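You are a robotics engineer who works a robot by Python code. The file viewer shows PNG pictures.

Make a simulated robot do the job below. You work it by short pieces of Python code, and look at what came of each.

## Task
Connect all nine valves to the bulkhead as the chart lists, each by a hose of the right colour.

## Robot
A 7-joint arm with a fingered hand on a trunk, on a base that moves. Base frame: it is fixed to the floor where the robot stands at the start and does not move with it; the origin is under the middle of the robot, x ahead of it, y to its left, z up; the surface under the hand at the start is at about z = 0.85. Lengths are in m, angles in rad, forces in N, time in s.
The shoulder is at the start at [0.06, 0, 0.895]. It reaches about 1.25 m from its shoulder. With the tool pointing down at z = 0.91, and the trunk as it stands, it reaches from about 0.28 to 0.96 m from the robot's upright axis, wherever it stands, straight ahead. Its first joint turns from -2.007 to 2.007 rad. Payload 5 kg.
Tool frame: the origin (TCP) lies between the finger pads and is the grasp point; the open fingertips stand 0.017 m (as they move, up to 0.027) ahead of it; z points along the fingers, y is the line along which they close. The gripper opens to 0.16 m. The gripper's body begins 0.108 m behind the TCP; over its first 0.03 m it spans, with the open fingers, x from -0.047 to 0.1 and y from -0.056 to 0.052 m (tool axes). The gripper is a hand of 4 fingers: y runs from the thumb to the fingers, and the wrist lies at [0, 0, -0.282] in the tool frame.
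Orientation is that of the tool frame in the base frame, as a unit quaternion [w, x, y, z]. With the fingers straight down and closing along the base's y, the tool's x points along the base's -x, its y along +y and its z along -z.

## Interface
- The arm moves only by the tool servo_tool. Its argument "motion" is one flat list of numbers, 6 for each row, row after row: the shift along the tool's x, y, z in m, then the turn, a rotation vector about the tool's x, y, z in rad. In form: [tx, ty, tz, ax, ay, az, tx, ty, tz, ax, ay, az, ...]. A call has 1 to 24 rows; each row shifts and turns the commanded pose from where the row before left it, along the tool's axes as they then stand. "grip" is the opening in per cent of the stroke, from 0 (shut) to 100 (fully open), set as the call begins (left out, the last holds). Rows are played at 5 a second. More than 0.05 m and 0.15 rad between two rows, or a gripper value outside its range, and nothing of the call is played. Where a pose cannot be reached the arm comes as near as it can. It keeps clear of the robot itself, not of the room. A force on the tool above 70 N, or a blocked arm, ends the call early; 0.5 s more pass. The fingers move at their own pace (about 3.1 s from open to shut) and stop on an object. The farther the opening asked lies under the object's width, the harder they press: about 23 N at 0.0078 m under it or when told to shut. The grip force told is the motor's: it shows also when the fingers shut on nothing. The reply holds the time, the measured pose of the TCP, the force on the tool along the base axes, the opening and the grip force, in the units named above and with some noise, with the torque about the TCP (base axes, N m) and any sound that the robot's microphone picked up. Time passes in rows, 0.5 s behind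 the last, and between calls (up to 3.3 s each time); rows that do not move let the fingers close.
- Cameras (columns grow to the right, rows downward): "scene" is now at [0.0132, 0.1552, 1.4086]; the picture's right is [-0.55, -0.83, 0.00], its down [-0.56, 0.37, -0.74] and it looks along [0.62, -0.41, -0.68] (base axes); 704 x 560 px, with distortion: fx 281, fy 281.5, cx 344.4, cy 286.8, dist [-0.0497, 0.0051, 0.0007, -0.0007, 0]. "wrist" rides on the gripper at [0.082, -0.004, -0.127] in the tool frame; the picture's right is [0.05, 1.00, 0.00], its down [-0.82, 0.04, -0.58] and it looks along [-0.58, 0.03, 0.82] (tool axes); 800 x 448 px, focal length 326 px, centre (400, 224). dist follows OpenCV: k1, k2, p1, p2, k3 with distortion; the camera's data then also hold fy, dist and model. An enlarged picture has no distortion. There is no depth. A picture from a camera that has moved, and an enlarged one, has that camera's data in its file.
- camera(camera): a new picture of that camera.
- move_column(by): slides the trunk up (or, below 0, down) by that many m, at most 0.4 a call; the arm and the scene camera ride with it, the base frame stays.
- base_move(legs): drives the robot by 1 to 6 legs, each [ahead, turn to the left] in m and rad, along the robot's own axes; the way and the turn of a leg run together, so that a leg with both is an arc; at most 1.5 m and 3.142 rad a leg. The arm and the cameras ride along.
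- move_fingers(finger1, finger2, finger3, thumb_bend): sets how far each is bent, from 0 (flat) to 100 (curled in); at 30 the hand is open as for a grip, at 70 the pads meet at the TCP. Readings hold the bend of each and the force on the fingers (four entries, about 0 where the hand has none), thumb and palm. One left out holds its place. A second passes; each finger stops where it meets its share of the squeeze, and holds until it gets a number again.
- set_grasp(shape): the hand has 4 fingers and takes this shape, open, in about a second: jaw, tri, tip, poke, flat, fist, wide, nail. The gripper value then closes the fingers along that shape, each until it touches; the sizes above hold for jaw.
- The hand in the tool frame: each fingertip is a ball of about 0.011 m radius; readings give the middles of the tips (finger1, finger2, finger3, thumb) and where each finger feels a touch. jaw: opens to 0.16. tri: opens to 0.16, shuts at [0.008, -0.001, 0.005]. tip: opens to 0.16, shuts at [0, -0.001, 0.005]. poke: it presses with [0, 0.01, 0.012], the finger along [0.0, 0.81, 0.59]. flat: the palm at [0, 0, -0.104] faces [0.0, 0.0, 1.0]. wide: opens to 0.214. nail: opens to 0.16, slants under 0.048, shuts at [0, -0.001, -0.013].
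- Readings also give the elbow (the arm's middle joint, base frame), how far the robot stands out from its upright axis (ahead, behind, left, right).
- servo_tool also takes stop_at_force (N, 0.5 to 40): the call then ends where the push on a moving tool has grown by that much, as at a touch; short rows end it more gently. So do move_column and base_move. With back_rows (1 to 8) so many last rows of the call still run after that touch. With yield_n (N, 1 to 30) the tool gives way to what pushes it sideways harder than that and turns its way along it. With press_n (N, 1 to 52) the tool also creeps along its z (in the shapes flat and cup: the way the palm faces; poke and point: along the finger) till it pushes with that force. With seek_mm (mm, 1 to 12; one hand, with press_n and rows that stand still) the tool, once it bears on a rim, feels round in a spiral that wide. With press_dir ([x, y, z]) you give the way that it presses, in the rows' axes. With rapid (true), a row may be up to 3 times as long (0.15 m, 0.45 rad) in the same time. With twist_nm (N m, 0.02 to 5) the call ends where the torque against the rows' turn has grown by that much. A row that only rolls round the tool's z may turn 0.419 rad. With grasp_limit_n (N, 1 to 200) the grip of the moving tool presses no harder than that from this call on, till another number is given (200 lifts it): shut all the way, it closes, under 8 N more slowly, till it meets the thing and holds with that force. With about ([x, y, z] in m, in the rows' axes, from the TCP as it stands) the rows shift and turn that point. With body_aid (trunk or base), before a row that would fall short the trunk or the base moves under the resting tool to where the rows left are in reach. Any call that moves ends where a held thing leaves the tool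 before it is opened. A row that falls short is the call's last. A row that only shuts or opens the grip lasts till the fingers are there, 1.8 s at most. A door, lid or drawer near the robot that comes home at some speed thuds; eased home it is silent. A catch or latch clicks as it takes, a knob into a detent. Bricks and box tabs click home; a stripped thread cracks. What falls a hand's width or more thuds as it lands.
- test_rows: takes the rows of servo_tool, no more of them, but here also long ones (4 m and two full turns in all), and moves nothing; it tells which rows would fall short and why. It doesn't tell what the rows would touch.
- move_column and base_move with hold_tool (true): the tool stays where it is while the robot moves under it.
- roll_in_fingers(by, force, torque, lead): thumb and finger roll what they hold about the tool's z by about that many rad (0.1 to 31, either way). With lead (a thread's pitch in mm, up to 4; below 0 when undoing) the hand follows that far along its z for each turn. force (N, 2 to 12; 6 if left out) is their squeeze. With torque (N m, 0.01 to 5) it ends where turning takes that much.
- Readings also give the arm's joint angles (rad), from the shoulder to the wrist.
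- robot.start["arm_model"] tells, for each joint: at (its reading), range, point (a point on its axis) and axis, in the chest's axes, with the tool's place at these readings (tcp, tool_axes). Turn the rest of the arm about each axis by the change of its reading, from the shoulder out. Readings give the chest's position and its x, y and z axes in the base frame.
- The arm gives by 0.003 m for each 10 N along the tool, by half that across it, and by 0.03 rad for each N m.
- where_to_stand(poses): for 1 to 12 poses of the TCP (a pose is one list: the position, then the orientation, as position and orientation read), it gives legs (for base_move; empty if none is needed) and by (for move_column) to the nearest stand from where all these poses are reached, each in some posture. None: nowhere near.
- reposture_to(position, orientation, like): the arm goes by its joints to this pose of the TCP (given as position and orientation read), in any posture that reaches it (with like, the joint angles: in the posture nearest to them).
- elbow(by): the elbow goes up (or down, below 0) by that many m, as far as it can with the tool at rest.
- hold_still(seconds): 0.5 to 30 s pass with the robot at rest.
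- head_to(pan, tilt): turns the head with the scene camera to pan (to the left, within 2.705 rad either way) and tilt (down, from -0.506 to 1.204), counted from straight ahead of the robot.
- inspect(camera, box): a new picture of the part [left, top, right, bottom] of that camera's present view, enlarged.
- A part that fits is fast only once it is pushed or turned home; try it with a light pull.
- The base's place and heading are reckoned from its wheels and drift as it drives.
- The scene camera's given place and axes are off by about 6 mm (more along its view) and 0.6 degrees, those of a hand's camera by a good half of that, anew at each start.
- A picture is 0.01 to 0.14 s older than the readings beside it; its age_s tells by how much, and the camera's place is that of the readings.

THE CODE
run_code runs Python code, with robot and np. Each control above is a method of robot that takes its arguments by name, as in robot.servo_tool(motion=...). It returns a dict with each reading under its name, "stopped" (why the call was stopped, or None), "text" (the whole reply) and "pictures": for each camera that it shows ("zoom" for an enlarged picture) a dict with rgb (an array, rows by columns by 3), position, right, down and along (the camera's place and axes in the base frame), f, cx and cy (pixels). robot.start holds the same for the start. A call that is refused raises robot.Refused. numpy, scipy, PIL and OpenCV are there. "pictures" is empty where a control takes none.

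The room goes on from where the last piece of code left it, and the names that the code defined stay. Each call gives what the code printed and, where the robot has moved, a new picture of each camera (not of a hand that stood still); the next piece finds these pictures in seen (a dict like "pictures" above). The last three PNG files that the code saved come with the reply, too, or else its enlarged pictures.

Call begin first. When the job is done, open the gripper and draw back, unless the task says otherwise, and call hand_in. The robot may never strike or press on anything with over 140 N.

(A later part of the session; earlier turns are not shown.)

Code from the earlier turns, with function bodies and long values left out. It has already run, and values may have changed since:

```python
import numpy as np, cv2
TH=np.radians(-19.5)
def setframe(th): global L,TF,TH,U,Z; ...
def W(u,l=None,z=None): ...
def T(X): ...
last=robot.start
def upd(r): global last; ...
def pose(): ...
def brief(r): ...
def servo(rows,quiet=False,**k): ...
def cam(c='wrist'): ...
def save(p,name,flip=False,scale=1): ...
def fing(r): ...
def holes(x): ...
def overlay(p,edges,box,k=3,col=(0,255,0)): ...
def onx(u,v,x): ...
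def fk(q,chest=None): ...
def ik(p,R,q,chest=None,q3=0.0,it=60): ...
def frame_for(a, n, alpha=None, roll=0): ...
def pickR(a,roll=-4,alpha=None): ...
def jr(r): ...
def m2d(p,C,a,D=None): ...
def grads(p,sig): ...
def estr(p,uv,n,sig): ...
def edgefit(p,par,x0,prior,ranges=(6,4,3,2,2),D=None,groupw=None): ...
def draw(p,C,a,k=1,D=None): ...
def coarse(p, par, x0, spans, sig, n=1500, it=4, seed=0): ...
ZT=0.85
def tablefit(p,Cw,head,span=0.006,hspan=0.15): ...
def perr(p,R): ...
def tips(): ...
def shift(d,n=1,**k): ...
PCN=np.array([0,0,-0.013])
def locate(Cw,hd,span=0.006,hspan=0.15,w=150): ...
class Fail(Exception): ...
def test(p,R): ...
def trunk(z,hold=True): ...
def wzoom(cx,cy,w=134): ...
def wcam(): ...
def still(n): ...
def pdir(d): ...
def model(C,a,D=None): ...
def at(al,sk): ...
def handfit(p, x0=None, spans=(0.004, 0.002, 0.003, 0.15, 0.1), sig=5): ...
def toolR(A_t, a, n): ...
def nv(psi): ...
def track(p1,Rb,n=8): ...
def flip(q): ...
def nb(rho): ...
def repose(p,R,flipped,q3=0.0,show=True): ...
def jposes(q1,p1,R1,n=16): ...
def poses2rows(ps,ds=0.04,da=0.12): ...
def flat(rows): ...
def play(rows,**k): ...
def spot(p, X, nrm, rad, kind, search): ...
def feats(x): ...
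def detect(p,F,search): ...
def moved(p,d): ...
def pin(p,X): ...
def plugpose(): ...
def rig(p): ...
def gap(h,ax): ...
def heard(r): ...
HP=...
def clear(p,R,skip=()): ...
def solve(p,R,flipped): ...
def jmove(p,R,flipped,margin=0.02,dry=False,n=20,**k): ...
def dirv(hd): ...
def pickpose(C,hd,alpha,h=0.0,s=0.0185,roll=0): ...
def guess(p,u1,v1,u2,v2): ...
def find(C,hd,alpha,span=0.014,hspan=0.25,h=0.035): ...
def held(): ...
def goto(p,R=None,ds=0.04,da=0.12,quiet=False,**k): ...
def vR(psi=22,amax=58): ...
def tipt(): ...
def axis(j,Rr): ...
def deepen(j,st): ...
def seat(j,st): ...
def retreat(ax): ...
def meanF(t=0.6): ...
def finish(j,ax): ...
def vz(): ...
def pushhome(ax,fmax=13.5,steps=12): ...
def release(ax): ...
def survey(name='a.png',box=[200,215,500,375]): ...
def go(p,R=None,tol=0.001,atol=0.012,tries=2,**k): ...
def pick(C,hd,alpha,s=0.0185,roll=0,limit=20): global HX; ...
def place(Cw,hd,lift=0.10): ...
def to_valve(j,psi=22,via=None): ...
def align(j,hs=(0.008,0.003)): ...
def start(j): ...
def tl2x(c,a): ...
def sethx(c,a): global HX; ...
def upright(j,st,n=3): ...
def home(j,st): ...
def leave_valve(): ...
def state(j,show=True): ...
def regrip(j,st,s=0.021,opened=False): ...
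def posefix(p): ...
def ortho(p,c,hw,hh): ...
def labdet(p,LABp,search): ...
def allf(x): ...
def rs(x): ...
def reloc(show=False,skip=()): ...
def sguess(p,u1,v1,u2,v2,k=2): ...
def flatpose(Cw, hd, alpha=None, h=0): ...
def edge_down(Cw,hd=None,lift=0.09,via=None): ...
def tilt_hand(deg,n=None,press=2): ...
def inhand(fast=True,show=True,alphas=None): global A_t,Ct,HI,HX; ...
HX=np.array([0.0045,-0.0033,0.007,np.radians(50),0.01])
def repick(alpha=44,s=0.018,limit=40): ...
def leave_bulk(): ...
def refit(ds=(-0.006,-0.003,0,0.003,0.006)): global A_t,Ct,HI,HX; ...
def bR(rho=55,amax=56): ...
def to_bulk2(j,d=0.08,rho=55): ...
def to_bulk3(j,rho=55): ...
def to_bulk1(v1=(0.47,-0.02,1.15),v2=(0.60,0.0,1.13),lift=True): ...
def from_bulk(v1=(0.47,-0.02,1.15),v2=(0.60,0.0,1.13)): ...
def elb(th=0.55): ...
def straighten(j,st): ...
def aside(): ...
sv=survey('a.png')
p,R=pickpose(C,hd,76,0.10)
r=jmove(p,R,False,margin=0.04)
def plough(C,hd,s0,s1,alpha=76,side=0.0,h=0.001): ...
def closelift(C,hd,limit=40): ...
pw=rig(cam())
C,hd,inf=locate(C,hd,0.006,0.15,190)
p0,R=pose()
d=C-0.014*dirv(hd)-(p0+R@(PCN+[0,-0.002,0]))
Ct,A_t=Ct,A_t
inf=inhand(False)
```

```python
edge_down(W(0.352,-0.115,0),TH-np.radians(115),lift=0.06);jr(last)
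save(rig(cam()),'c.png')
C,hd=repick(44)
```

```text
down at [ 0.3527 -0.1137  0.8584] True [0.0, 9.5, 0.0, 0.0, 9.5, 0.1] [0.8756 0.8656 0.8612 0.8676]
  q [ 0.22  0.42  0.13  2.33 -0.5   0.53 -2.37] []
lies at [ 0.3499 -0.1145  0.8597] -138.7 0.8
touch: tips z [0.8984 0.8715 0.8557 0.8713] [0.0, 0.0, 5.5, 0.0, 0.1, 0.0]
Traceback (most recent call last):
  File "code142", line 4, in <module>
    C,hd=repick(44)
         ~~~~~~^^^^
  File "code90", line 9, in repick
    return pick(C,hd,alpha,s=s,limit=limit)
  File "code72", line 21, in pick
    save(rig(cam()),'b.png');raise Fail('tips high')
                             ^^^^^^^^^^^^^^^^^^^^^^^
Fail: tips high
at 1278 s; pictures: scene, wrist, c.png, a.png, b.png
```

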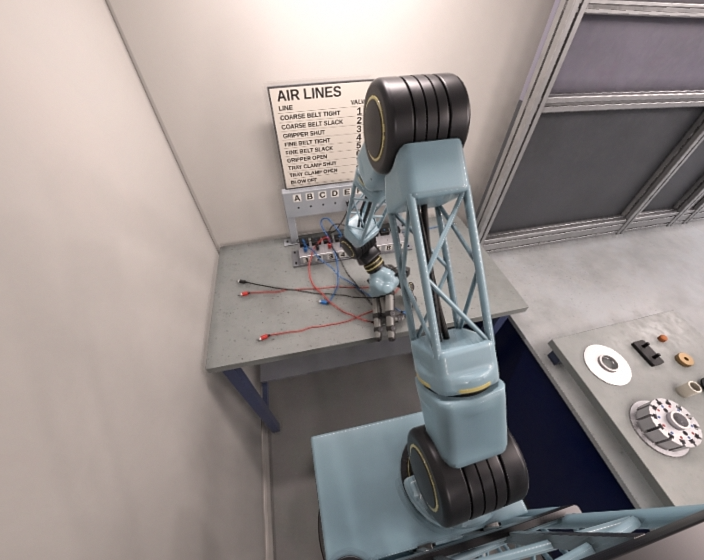

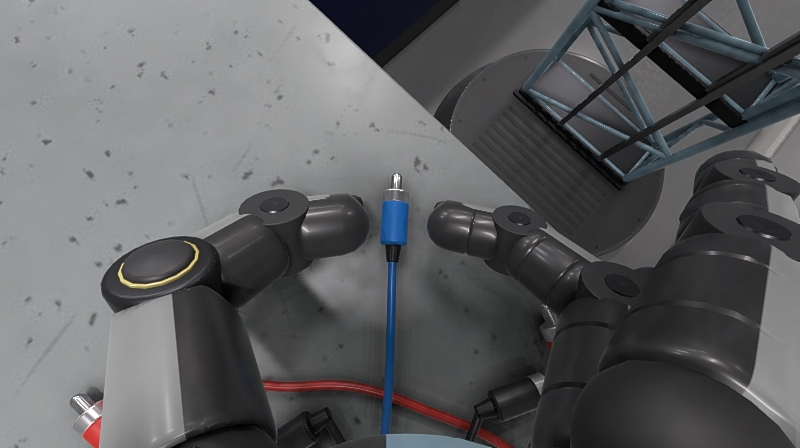

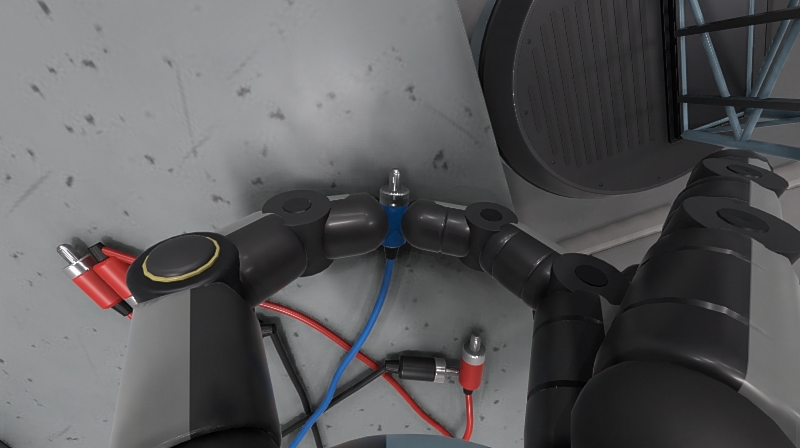

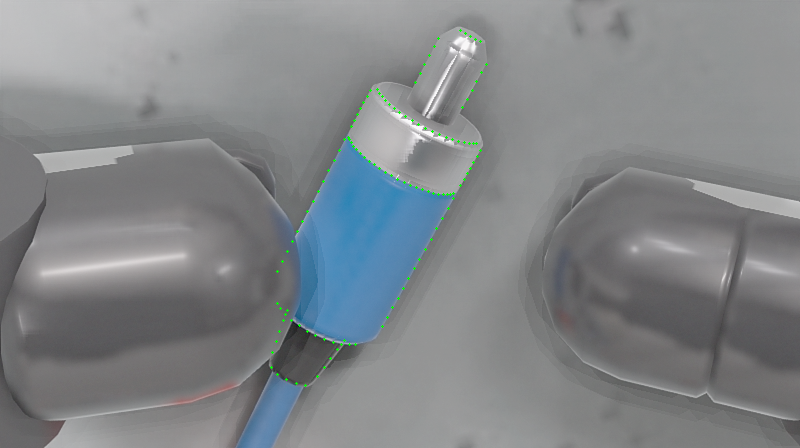

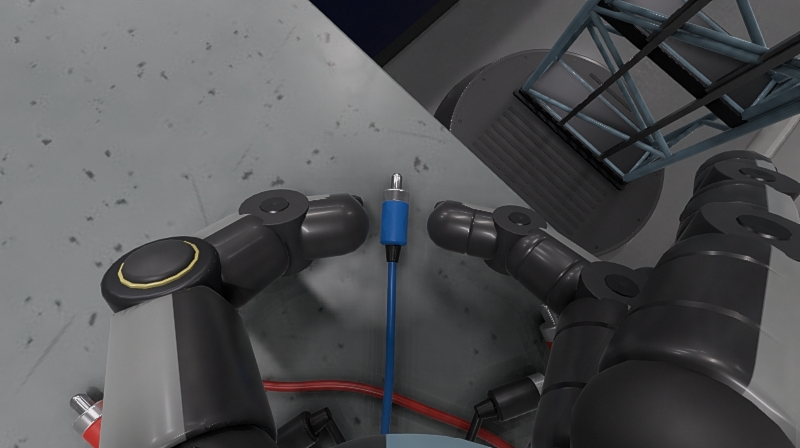

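```python
shift(0.012*Z,3,quiet=True)
pw=rig(cam());C,hd=guess(pw,396,178,394,232)
C,hd,inf=locate(C,hd,0.01,0.15,190);print(T(C),np.degrees(hd-TH),inf['inl'])
for dh in (0,8,14,18):
    h2=hd+np.radians(dh);C2=C-0.018*dirv(hd)+0.018*dirv(h2);p,R=pickpose(C2,h2,44,-0.002,0.018);print(dh,T(HP[[6,7],:3]@R.T+p).round(3).tolist())
def skewpick(C,hd,dh,alpha=44,s=0.018):
    h2=hd+np.radians(dh);C2=C-s*dirv(hd)+s*dirv(h2)
    go(*pickpose(C2,h2,alpha,0.016,s),tol=0.002)
    C,hd,inf=locate(C,hd,0.004,0.08,190)
    if inf['inl']<0.45:save(inf['im'],'a.png');raise Fail('plug not found (2)')
    C2=C-s*dirv(hd)+s*dirv(h2)
    goto(*pickpose(C2,h2,alpha,0.007,s),quiet=True,ds=0.004,stop_at_force=3)
    r=shift(-0.015*Z,10,stop_at_force=3,quiet=True);t=tips();print('touch: tips z',t[:,2],r['finger forces'])
    if min(t[1,2],t[3,2])>ZT+0.0165 or not r['stopped']:raise Fail('tips high')
    closelift(C2,h2)
    global HX
    al=np.radians(alpha+2);d=al-np.radians(46);s0=s-0.0175
    HX=np.array([s0*np.cos(d)+0.008*np.sin(d),-0.003,0.008*np.cos(d)-s0*np.sin(d),al,0])
    inf=inhand(False);save(inf['im'],'b.png')
```

```text
[ 0.3509 -0.1124  0.859 ] -138.6930276672672 0.7538461538461538
0 [[0.266, -0.018, 0.884], [0.297, 0.01, 0.841]]
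8 [[0.255, -0.032, 0.884], [0.283, -0.001, 0.841]]
14 [[0.249, -0.044, 0.884], [0.273, -0.01, 0.841]]
18 [[0.245, -0.052, 0.884], [0.267, -0.017, 0.841]]
at 1279 s; pictures: scene, wrist, 1373_zoom.png
```

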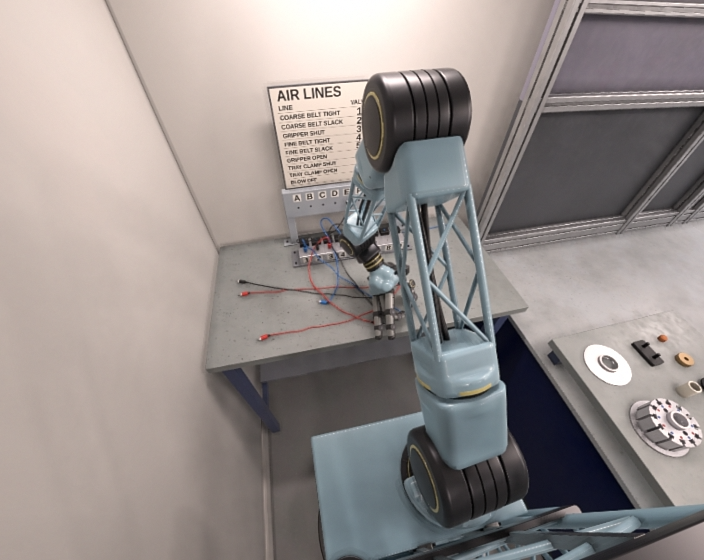

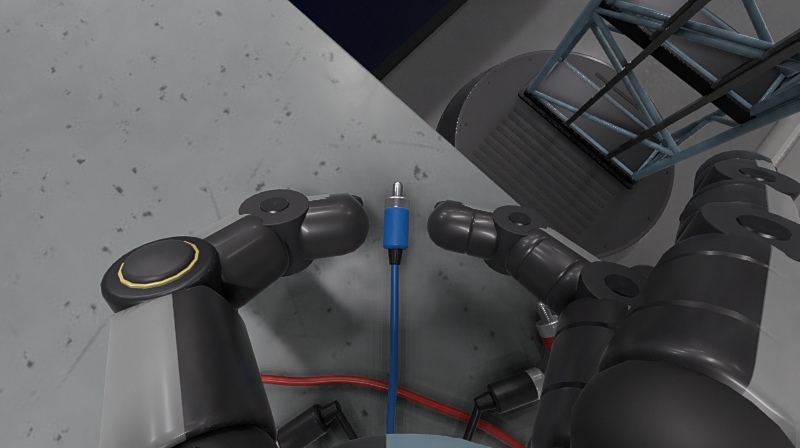

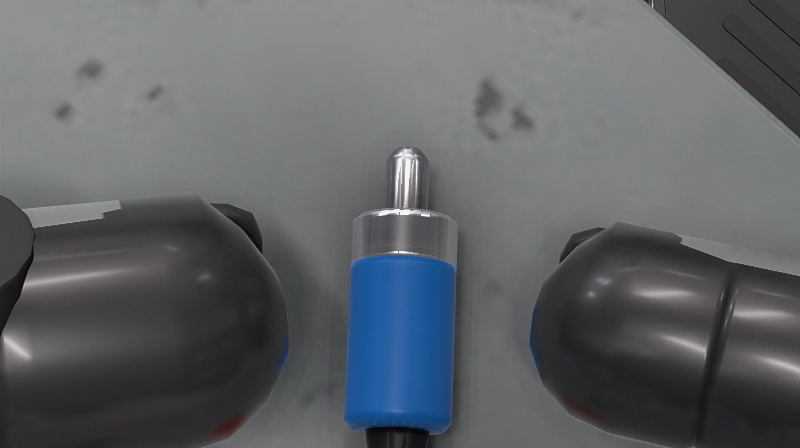

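```python
skewpick(C,hd,15)
```

```text
touch: tips z [0.8852 0.8615 0.8423 0.8635] [0.1, 0.0, 0.4, 0.1, 2.8, 0.0]
[22.0, 74.0, 10.0, 58.0] [[0.0308, 0.101, 0.0015], [0.0008, 0.0131, -0.0115], [-0.0301, 0.1164, -0.0062], [0.0007, -0.0165, -0.0144]] 0.0061 [0.0, 3.5, 6.2, 0.1, 3.5, 0.0] 4.6
[4.0, 74.0, 5.0, 59.0] [[0.0298, 0.1214, -0.0131], [0.0005, 0.0126, -0.0113], [-0.0299, 0.1224, -0.013], [0.0007, -0.0165, -0.0144]] 0.127 [0.1, 8.5, 0.1, 0.0, 8.5, 0.0] 8.0
hand [ 1.82 -2.74  7.76] [46.3 -0.2] 0.64
at 1291 s; pictures: scene, wrist, b.png
```

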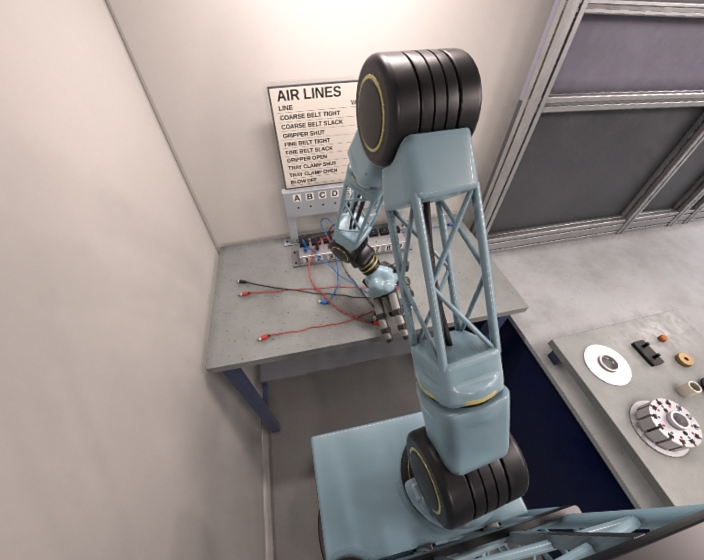

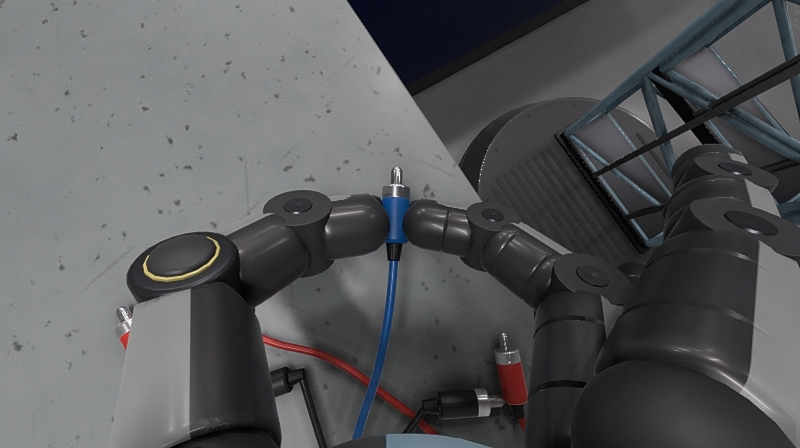

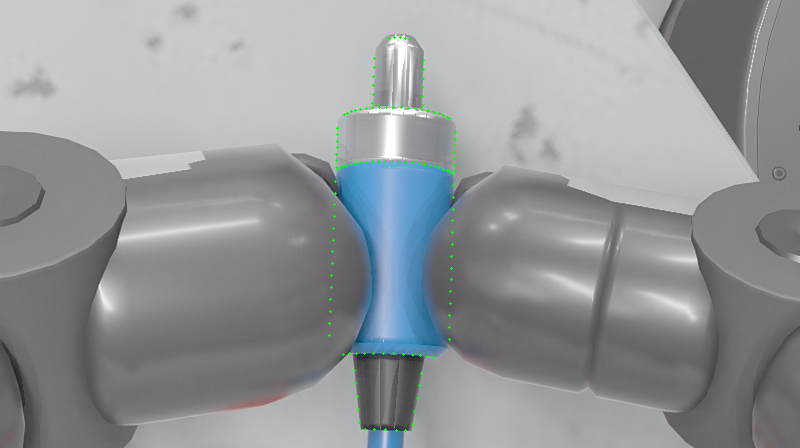

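```python
def to_bulk1(v1=(0.47,-0.02,1.15),v2=(0.60,0.0,1.13),lift=True):
    p0,R=pose()
    if lift:go(p0+W(0.05,0.02,0.08),R,tol=0.005,atol=0.04,stop_at_force=5)
    go(W(*v1),pickpose(W(0.4,0,0.8565),TH-np.radians(95),44)[1],tol=0.005,atol=0.04,stop_at_force=5);elb()
    r=jmove(W(*v2),bR(),True,margin=0.045);elb();inhand()
to_bulk1();to_bulk2(11);print(T(np.array(last['elbow'])))
st=to_bulk3(11)
```

```text
hand [ 2.28 -2.63  8.16] [51.5  0.2] 0.73
clear (0.0057, 'panel', 1)
  q [-0.53  0.61 -0.13  1.86  1.67 -0.94 -0.37] []
[0.2013 0.1539 1.4802]
hand [ 2.25 -2.62  8.01] [51.6 -0. ] 0.75
reloc [12, 14, 15, 16, 17, 18, 19, 21, 23, 25, 40, 41, 42, 43] rms 0.14 d [-1.4 -4.1 -0.8] [0.08 0.06 0.27] sd [0.31 0.15 0.29]
  h 23.6 lat [ 0.  -1.3  0.4] tilt 0.8 alpha 51.9 inl 0.75
at 1327 s; pictures: scene, wrist, 1392_zoom.png, 1396_zoom.png, 1400_zoom.png
```

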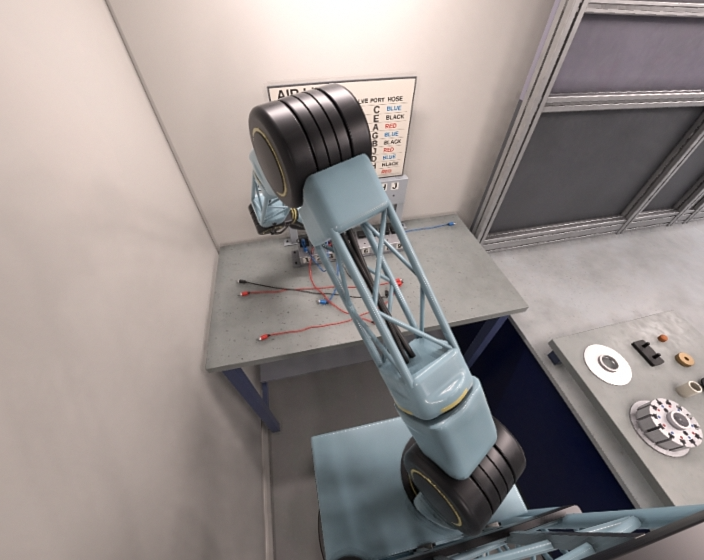

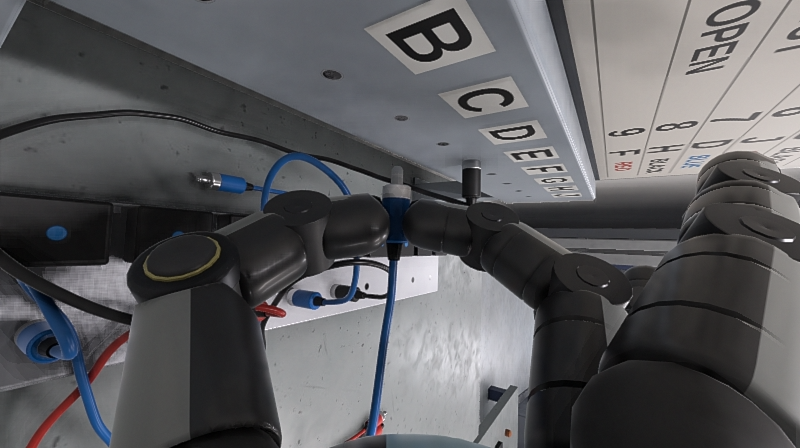

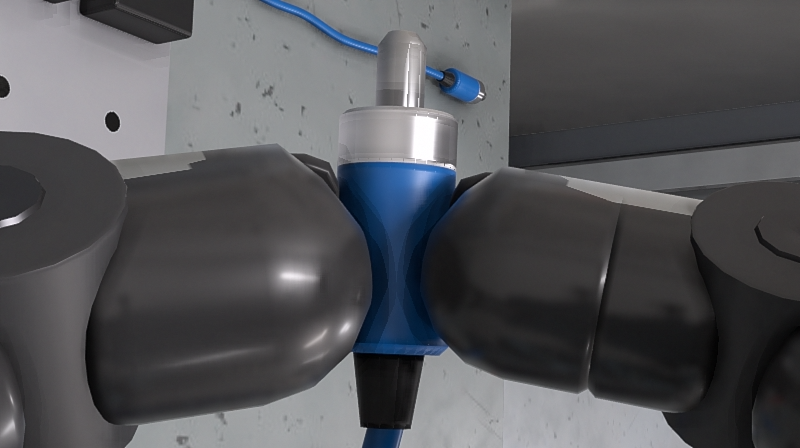

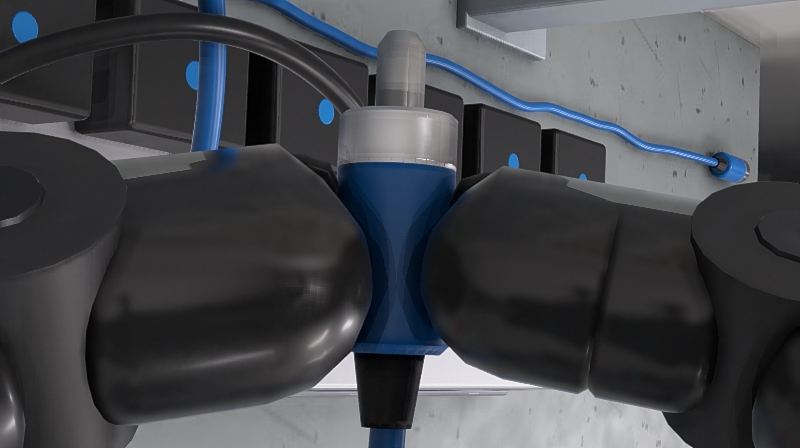

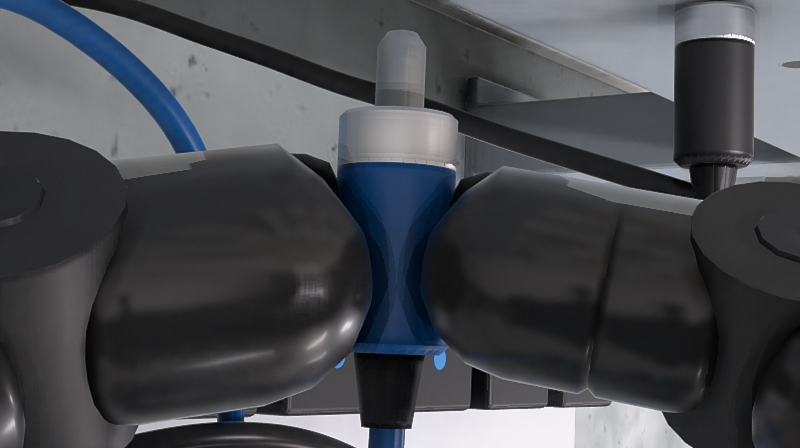

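```python
def ease(j,st,keep=2.5):
    f=-np.array(last['ft_force'])@st['ax']
    shift(-0.0004*max(f-keep,0)*st['ax'],1,quiet=True)
    r=servo(still(3),grip=11,quiet=True)
    inhand(False,False);st=state(j);save(wzoom(397,205,200),'b.png',True);return st
st=start(11);print(T(meanF()))
st=ease(11,st)
```

```text
h 23.6 lat [ 0.  -1.3  0.4] tilt 0.7 alpha 51.8 inl 0.77
  h 9.3 lat [-0.   0.4 -0.4] tilt 0.7 alpha 51.8 inl 0.80
  h 2.9 lat [0.  0.3 0.1] tilt 0.8 alpha 51.9 inl 0.78
  h -2.2 lat [0.  0.1 0.2] tilt 0.9 alpha 51.0 inl 0.74
  h -2.2 lat [0.  0.3 0.2] tilt 1.3 alpha 50.8 inl 0.74
   F [-2.4 -0.7  0.1] slip 0.1
  h -3.1 lat [0.  0.2 0.3] tilt 0.7 alpha 51.1 inl 0.71
   F [-5.5 -1.2  0. ] slip 0.3
[-4.671   0.3184 -0.11  ]
  h -3.1 lat [0.  0.3 0.2] tilt 2.4 alpha 53.9 inl 0.92
at 1339 s; pictures: scene, wrist, a.png, b.png
```

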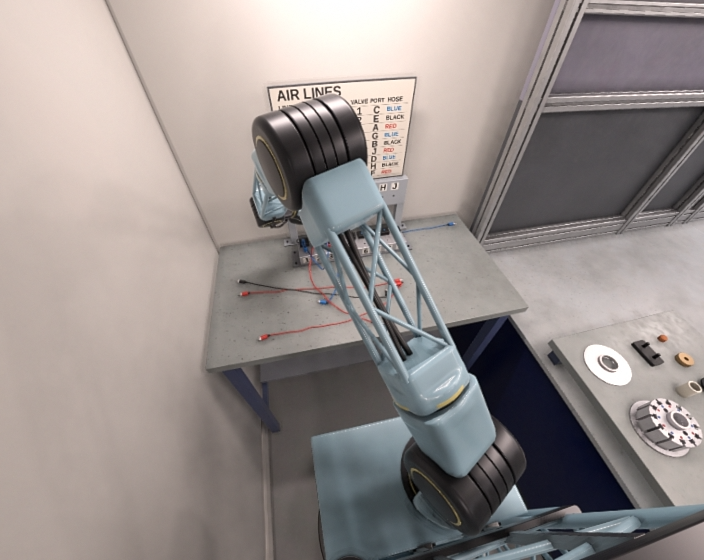

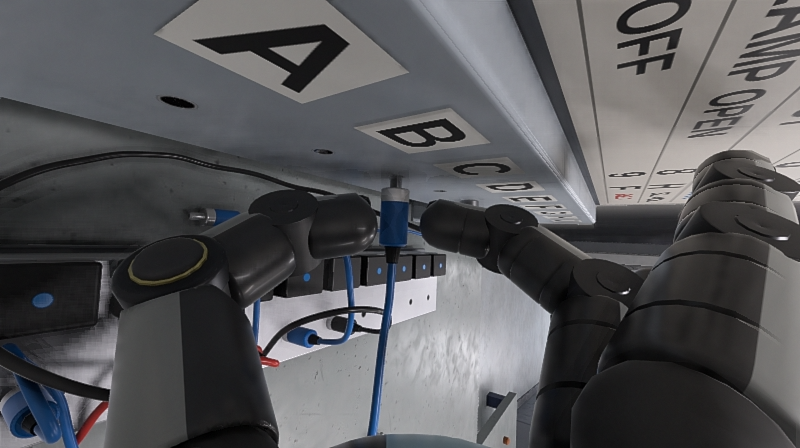

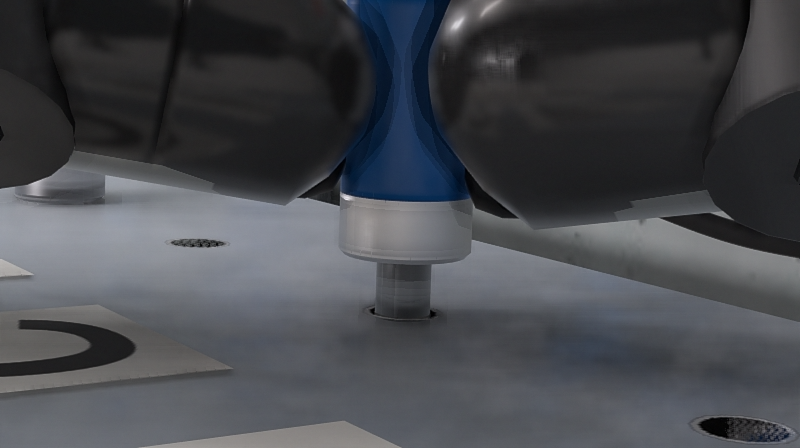

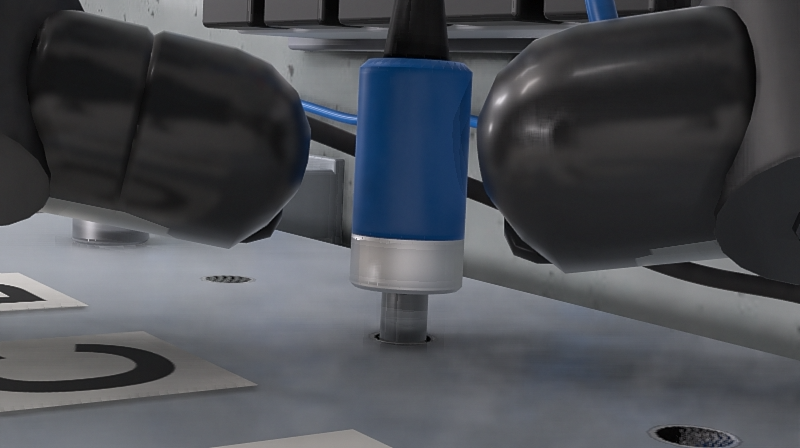

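```python
st=regrip(11,st,opened=True)
home(11,st)
servo(still(1),grip=16,quiet=True)
jr(from_bulk());elb();aside()
sv=survey('b.png')
```

```text
h -3.1 lat [0.  0.2 0.2] tilt 2.3 alpha 53.8 inl 0.92
  h -2.6 lat [0.  0.7 0.5] tilt 2.1 alpha 53.6 inl 0.86
  h -3.1 lat [0.  0.1 0.1] tilt 2.5 alpha 54.0 inl 0.84
   [0.0, 19.1, 0.2, 0.0, 18.6, 0.0] [None, [0.0004, 0.0055, -0.013], None, [-0.0004, -0.0069, -0.0158]] [-2.8 -0.4 -0.9]
  h -3.0 lat [0.  0.3 0.2] tilt 0.3 alpha 51.2 inl 0.78
   push [-6.8 -0.5 -0.7] [];   push [-8.7 -1.2  0.2] [];   push [-8.  -0.2  0.3] ['heard: snap'];   push [-15.1  -1.9  -0.2] [];
  h -9.3 lat [0.  0.1 0.1] tilt 1.6 alpha 49.9 inl 0.69
t 1358.7 T [0.7043 0.139  1.0539] F [ 0.9  0.4 -0.1] M [-0.01  0.04  0.02] w 0.0171 gf 0.1 stop None
[]
  q [-0.51  0.3  -0.23  1.86 -0.69  1.39 -2.51] []
  q [ 0.04  0.45 -0.48  1.85 -0.72  0.92 -2.8 ] []
at 1383 s; pictures: scene, wrist, a.png, b.png
```

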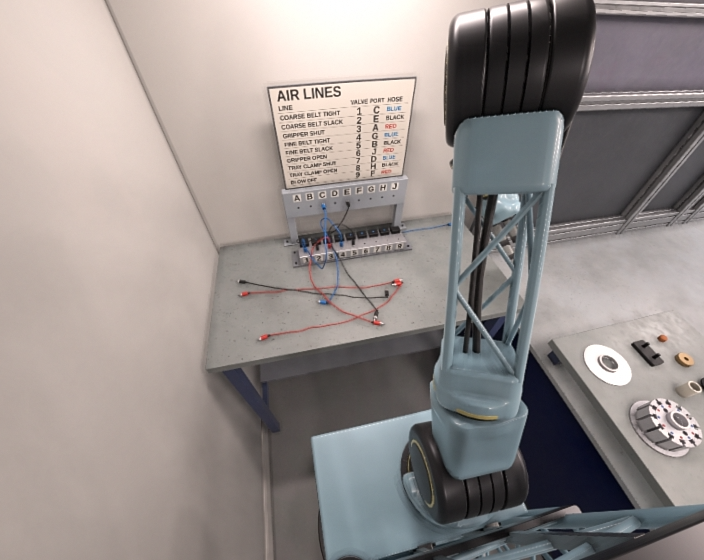

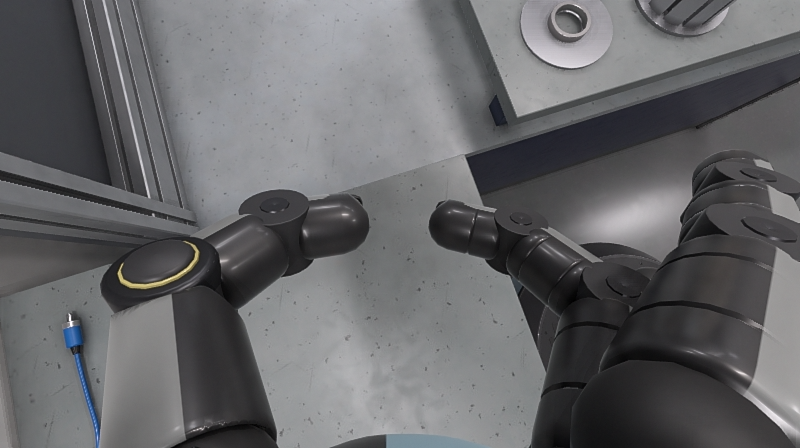

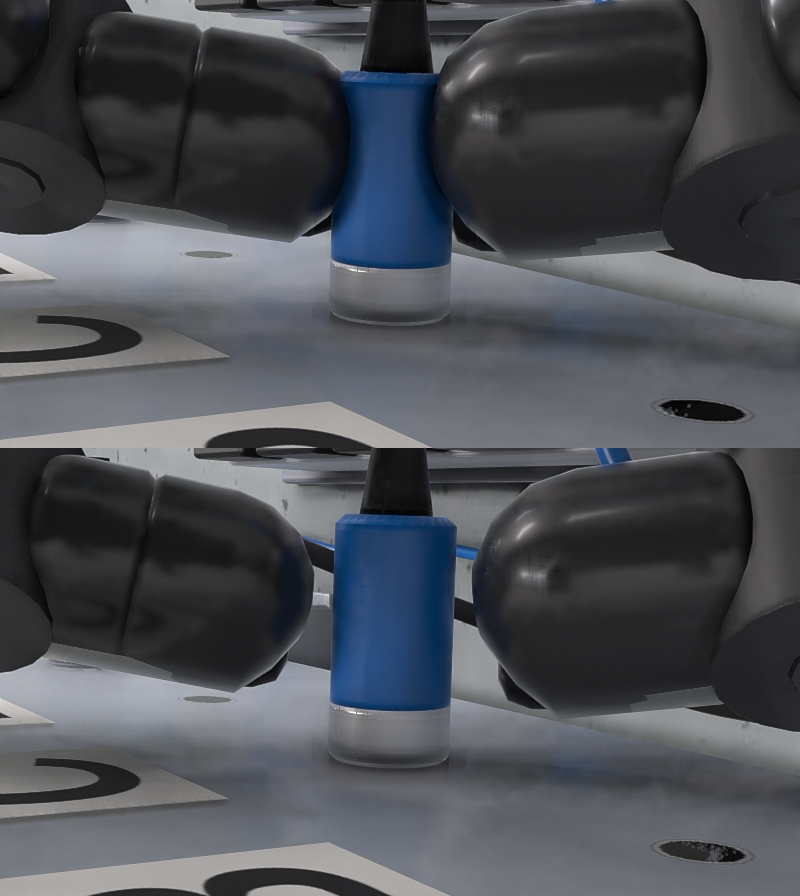

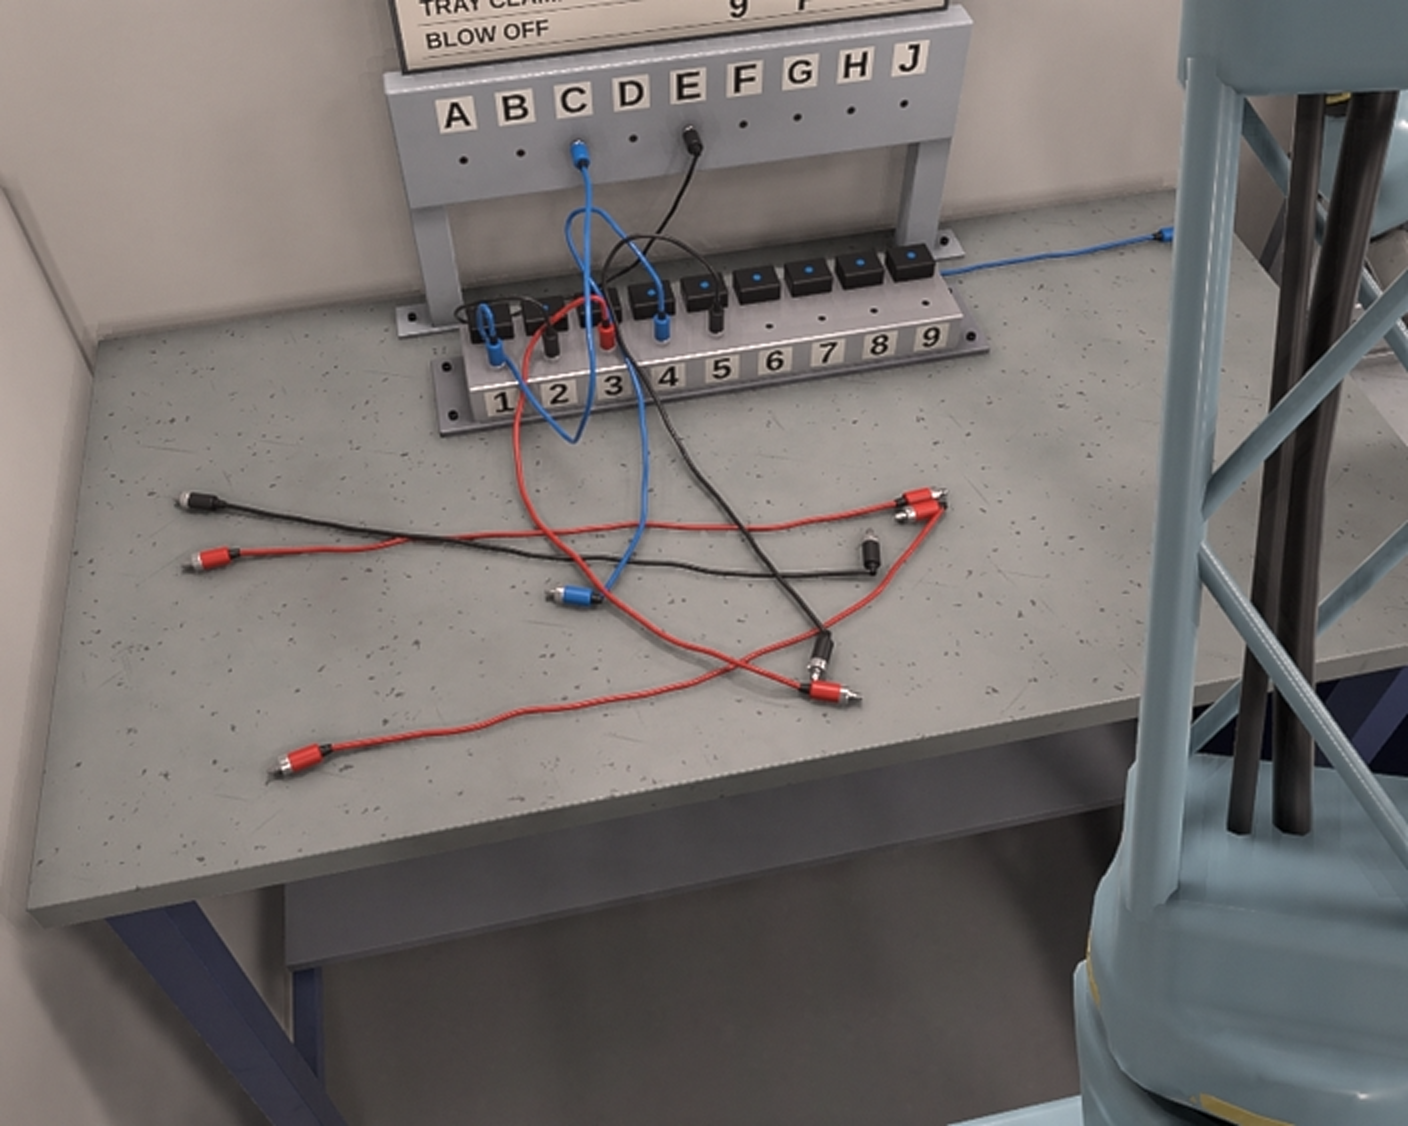

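```python
C,hd=sguess(sv,817,670,823,641)
print(solve(*pickpose(C,hd,76,0.0),False).round(2))
p,R=pickpose(C,hd,76,0.12)
r=jmove(p,R,False,margin=0.04);elb();jr(r)
C,hd=find(C,hd,76,0.016,0.3,h=0.045)
```

```text
guess [ 0.364  -0.0078  0.8565] 155
[ 0.08  0.49 -0.    2.18  0.13  0.7  -1.32]
  q [-0.27  0.31 -0.4   2.13  0.23  0.97 -1.41] []
found [ 0.3653 -0.0027  0.8573] 151.3 0.88
at 1391 s; pictures: scene, wrist, a.png
```

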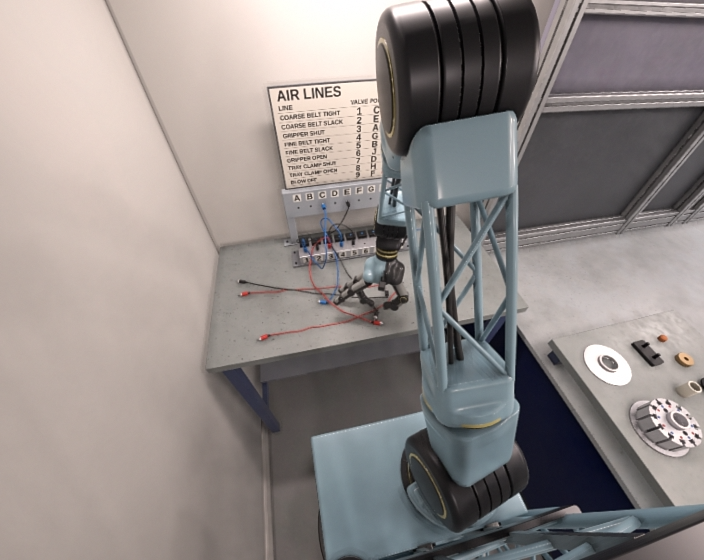

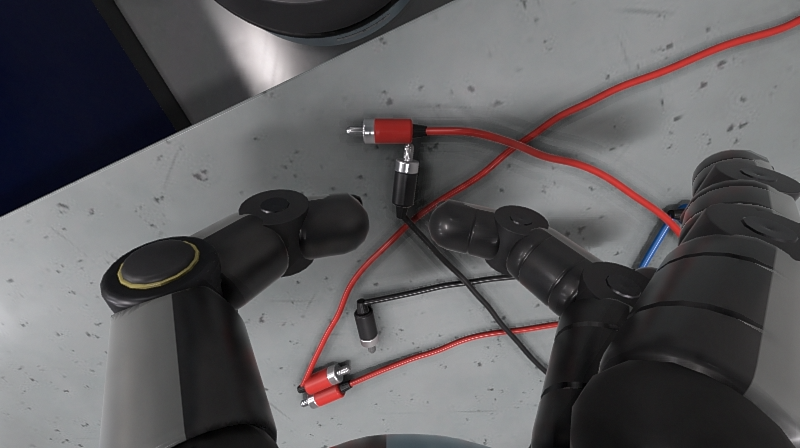

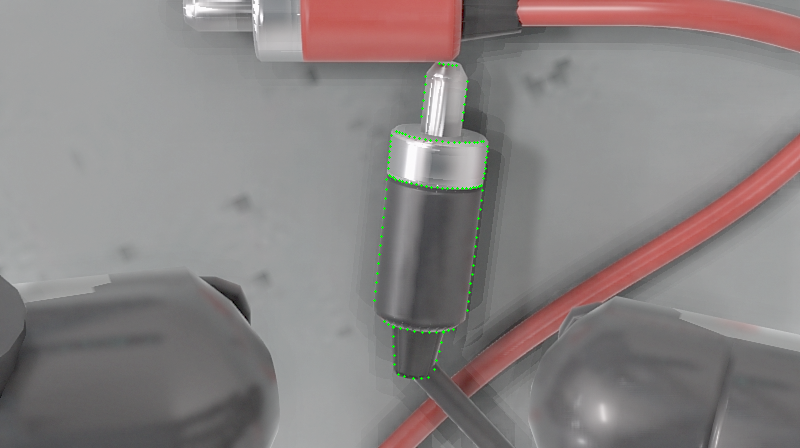

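```python
C,hd=pick(C,hd,76,s=0.012,roll=-1,limit=40)
```

```text
touch: tips z [0.8765 0.8642 0.8585 0.8641] [0.0, 0.0, 2.7, 0.0, 0.0, 0.0]
[22.0, 74.0, 8.0, 58.0] [[0.0301, 0.1007, 0.0012], [0.0001, 0.0109, -0.012], [-0.0291, 0.1162, -0.0076], [0.0001, -0.018, -0.0143]] 0.0044 [0.2, 3.7, 5.7, 0.0, 3.7, 0.0] 4.6
[3.0, 74.0, 1.0, 59.0] [[0.0302, 0.1228, -0.0141], [0.0001, 0.0107, -0.0108], [-0.0302, 0.1249, -0.0156], [-0.0005, -0.0175, -0.0128]] 0.1287 [0.0, 8.8, 0.0, 0.1, 8.8, 0.0] 8.6
hand [ 0.25 -3.44  9.57] [79.6  0.7] 0.57
at 1402 s; pictures: scene, wrist, b.png
```

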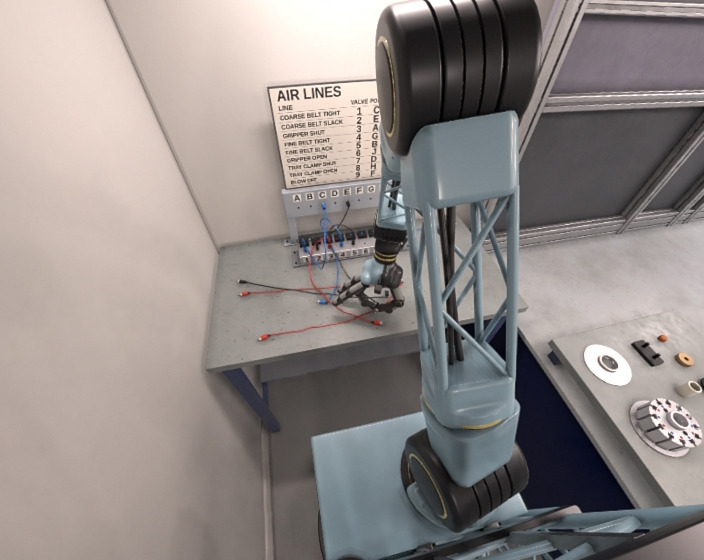

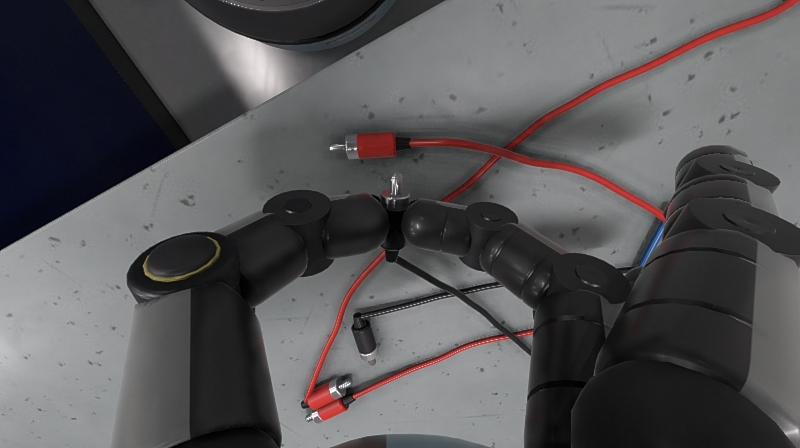

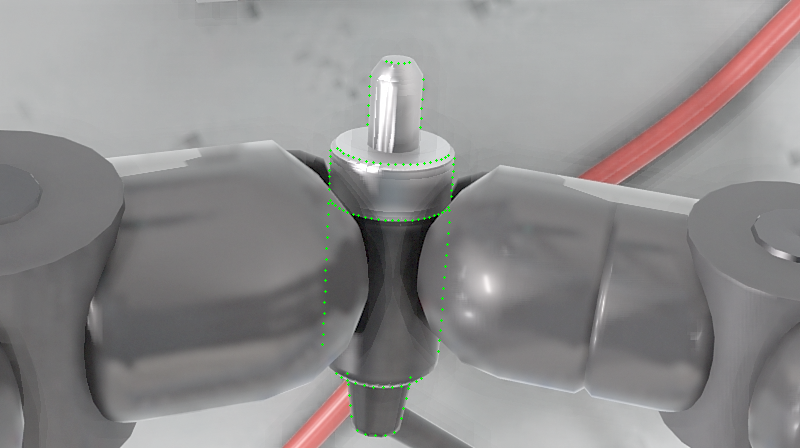

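```python
edge_down(W(0.347,-0.115,0),TH-np.radians(105),lift=0.06,via=(W(0.375,-0.07,0),TH+np.radians(200)));jr(last)
save(rig(cam()),'c.png')
def letgo(grip=15):
    r=shift(-0.04*Z,14,stop_at_force=2,quiet=True)
    if not r['stopped']:raise Fail('no table')
    c,a=plugpose();hd=np.arctan2(a[1],a[0]);c[2]=ZT+0.0065
    r=servo(still(3),grip=grip,quiet=True);r=servo(still(2),grip=grip,quiet=True)
    C,hd,inf=locate(c,hd,0.010,0.4,190);print('lies at',T(C),round(np.degrees(hd-TH),1),round(inf['inl'],2));save(inf['im'],'a.png')
    if inf['inl']<0.45:raise Fail('plug not found')
    return C,hd
def tiltpick(C,hd,alpha=44,s=0.018):
    for dh in (0,5,10,15,20):
        h2=hd+np.radians(dh);C2=C-s*dirv(hd)+s*dirv(h2);p,R=pickpose(C2,h2,alpha,-0.002,s)
        if T(HP[7,:3]@R.T+p)[0]<0.275:break
    else:raise Fail('spare finger over the table')
    print('skew',dh);skewpick(C,hd,dh,alpha,s)
C,hd=letgo();shift(0.014*Z,3,quiet=True);tiltpick(C,hd)
```

```text
down at [ 0.3465 -0.115   0.857 ] True [0.1, 9.2, 0.1, 0.0, 9.4, 0.0] [0.8741 0.863  0.8636 0.8647]
  q [ 0.01  0.39 -0.13  2.37 -0.32  0.43 -2.73] []
lies at [ 0.3467 -0.115   0.8571] -105.1 0.75
skew 0
touch: tips z [0.8858 0.8615 0.8427 0.8632] [0.0, 0.0, 0.0, 0.0, 0.1, 0.1]
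[18.0, 74.0, 18.0, 59.0] [[0.0299, 0.1051, -0.0016], [0.0002, 0.0112, -0.0118], [-0.0304, 0.106, -0.0003], [-0.0001, -0.0169, -0.014]] 0.0045 [0.0, 4.0, 0.0, 0.0, 4.2, 0.1] 3.4
[3.0, 74.0, 3.0, 59.0] [[0.0298, 0.1232, -0.0146], [0.0002, 0.0112, -0.0118], [-0.03, 0.1233, -0.0146], [-0.0001, -0.0169, -0.014]] 0.1284 [0.1, 8.5, 0.0, 0.1, 8.5, 0.0] 8.2
hand [ 0.9  -3.06  7.72] [46.3 -1.4] 0.63
at 1431 s; pictures: scene, wrist, c.png, a.png, b.png
```

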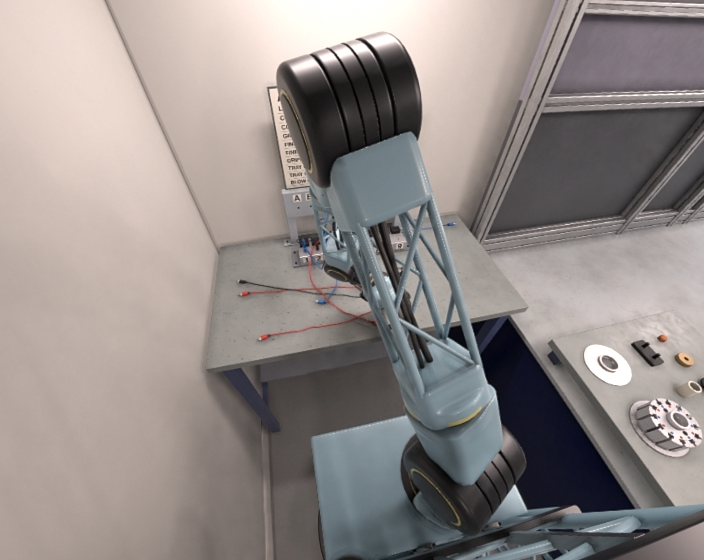

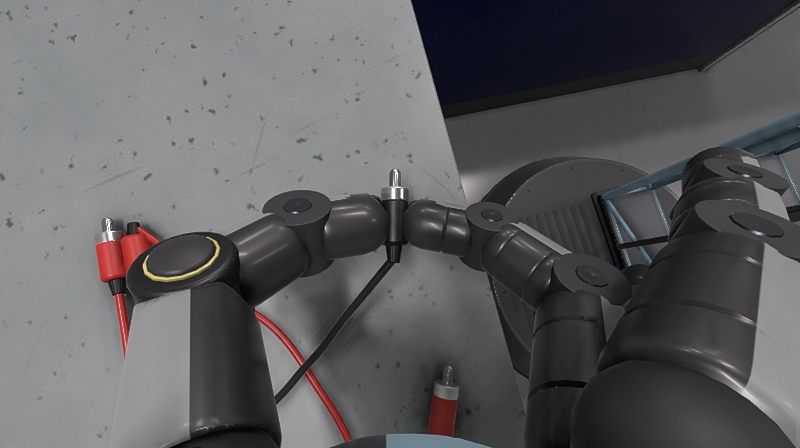

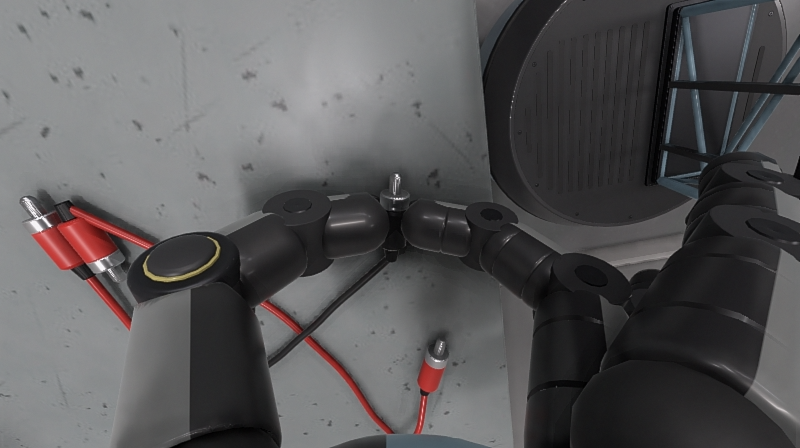

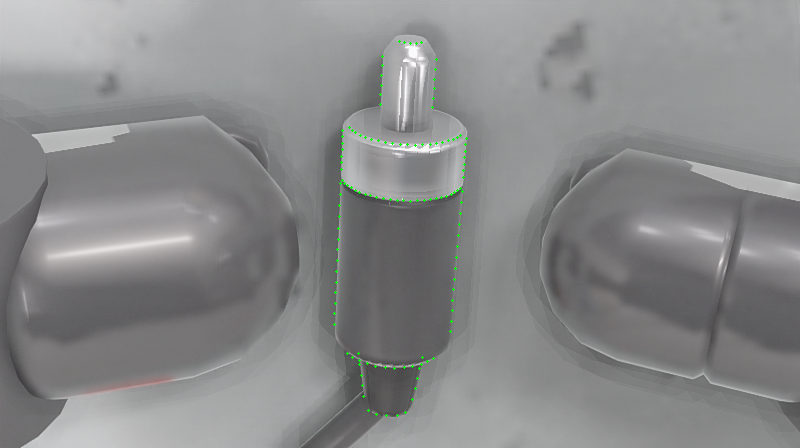

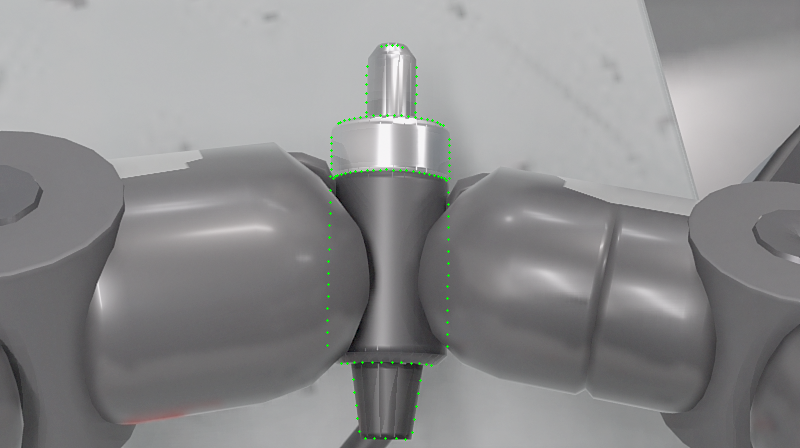

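```python
to_bulk1();to_bulk2(10);print(T(np.array(last['elbow'])))
st=to_bulk3(10)
save(rig(cam()),'a.png',scale=1.5)
```

```text
hand [ 1.3  -2.82  8.36] [50.3 -1.1] 0.69
clear (0.0042, 'panel', 3)
  q [-0.41  0.64  0.1   1.81  1.62 -1.09 -0.36] []
[0.2239 0.1359 1.4722]
hand [ 1.29 -2.86  8.27] [50.9 -0.9] 0.71
reloc [12, 14, 15, 16, 17, 18, 19, 21, 22, 39, 40, 41, 42, 43] rms 0.05 d [-1.4 -3.3  0. ] [0.2  0.09 0.32] sd [0.31 0.15 0.32]
  h 24.9 lat [ 0.  -2.6 -0.1] tilt 0.8 alpha 51.0 inl 0.72
at 1469 s; pictures: scene, wrist, a.png
```

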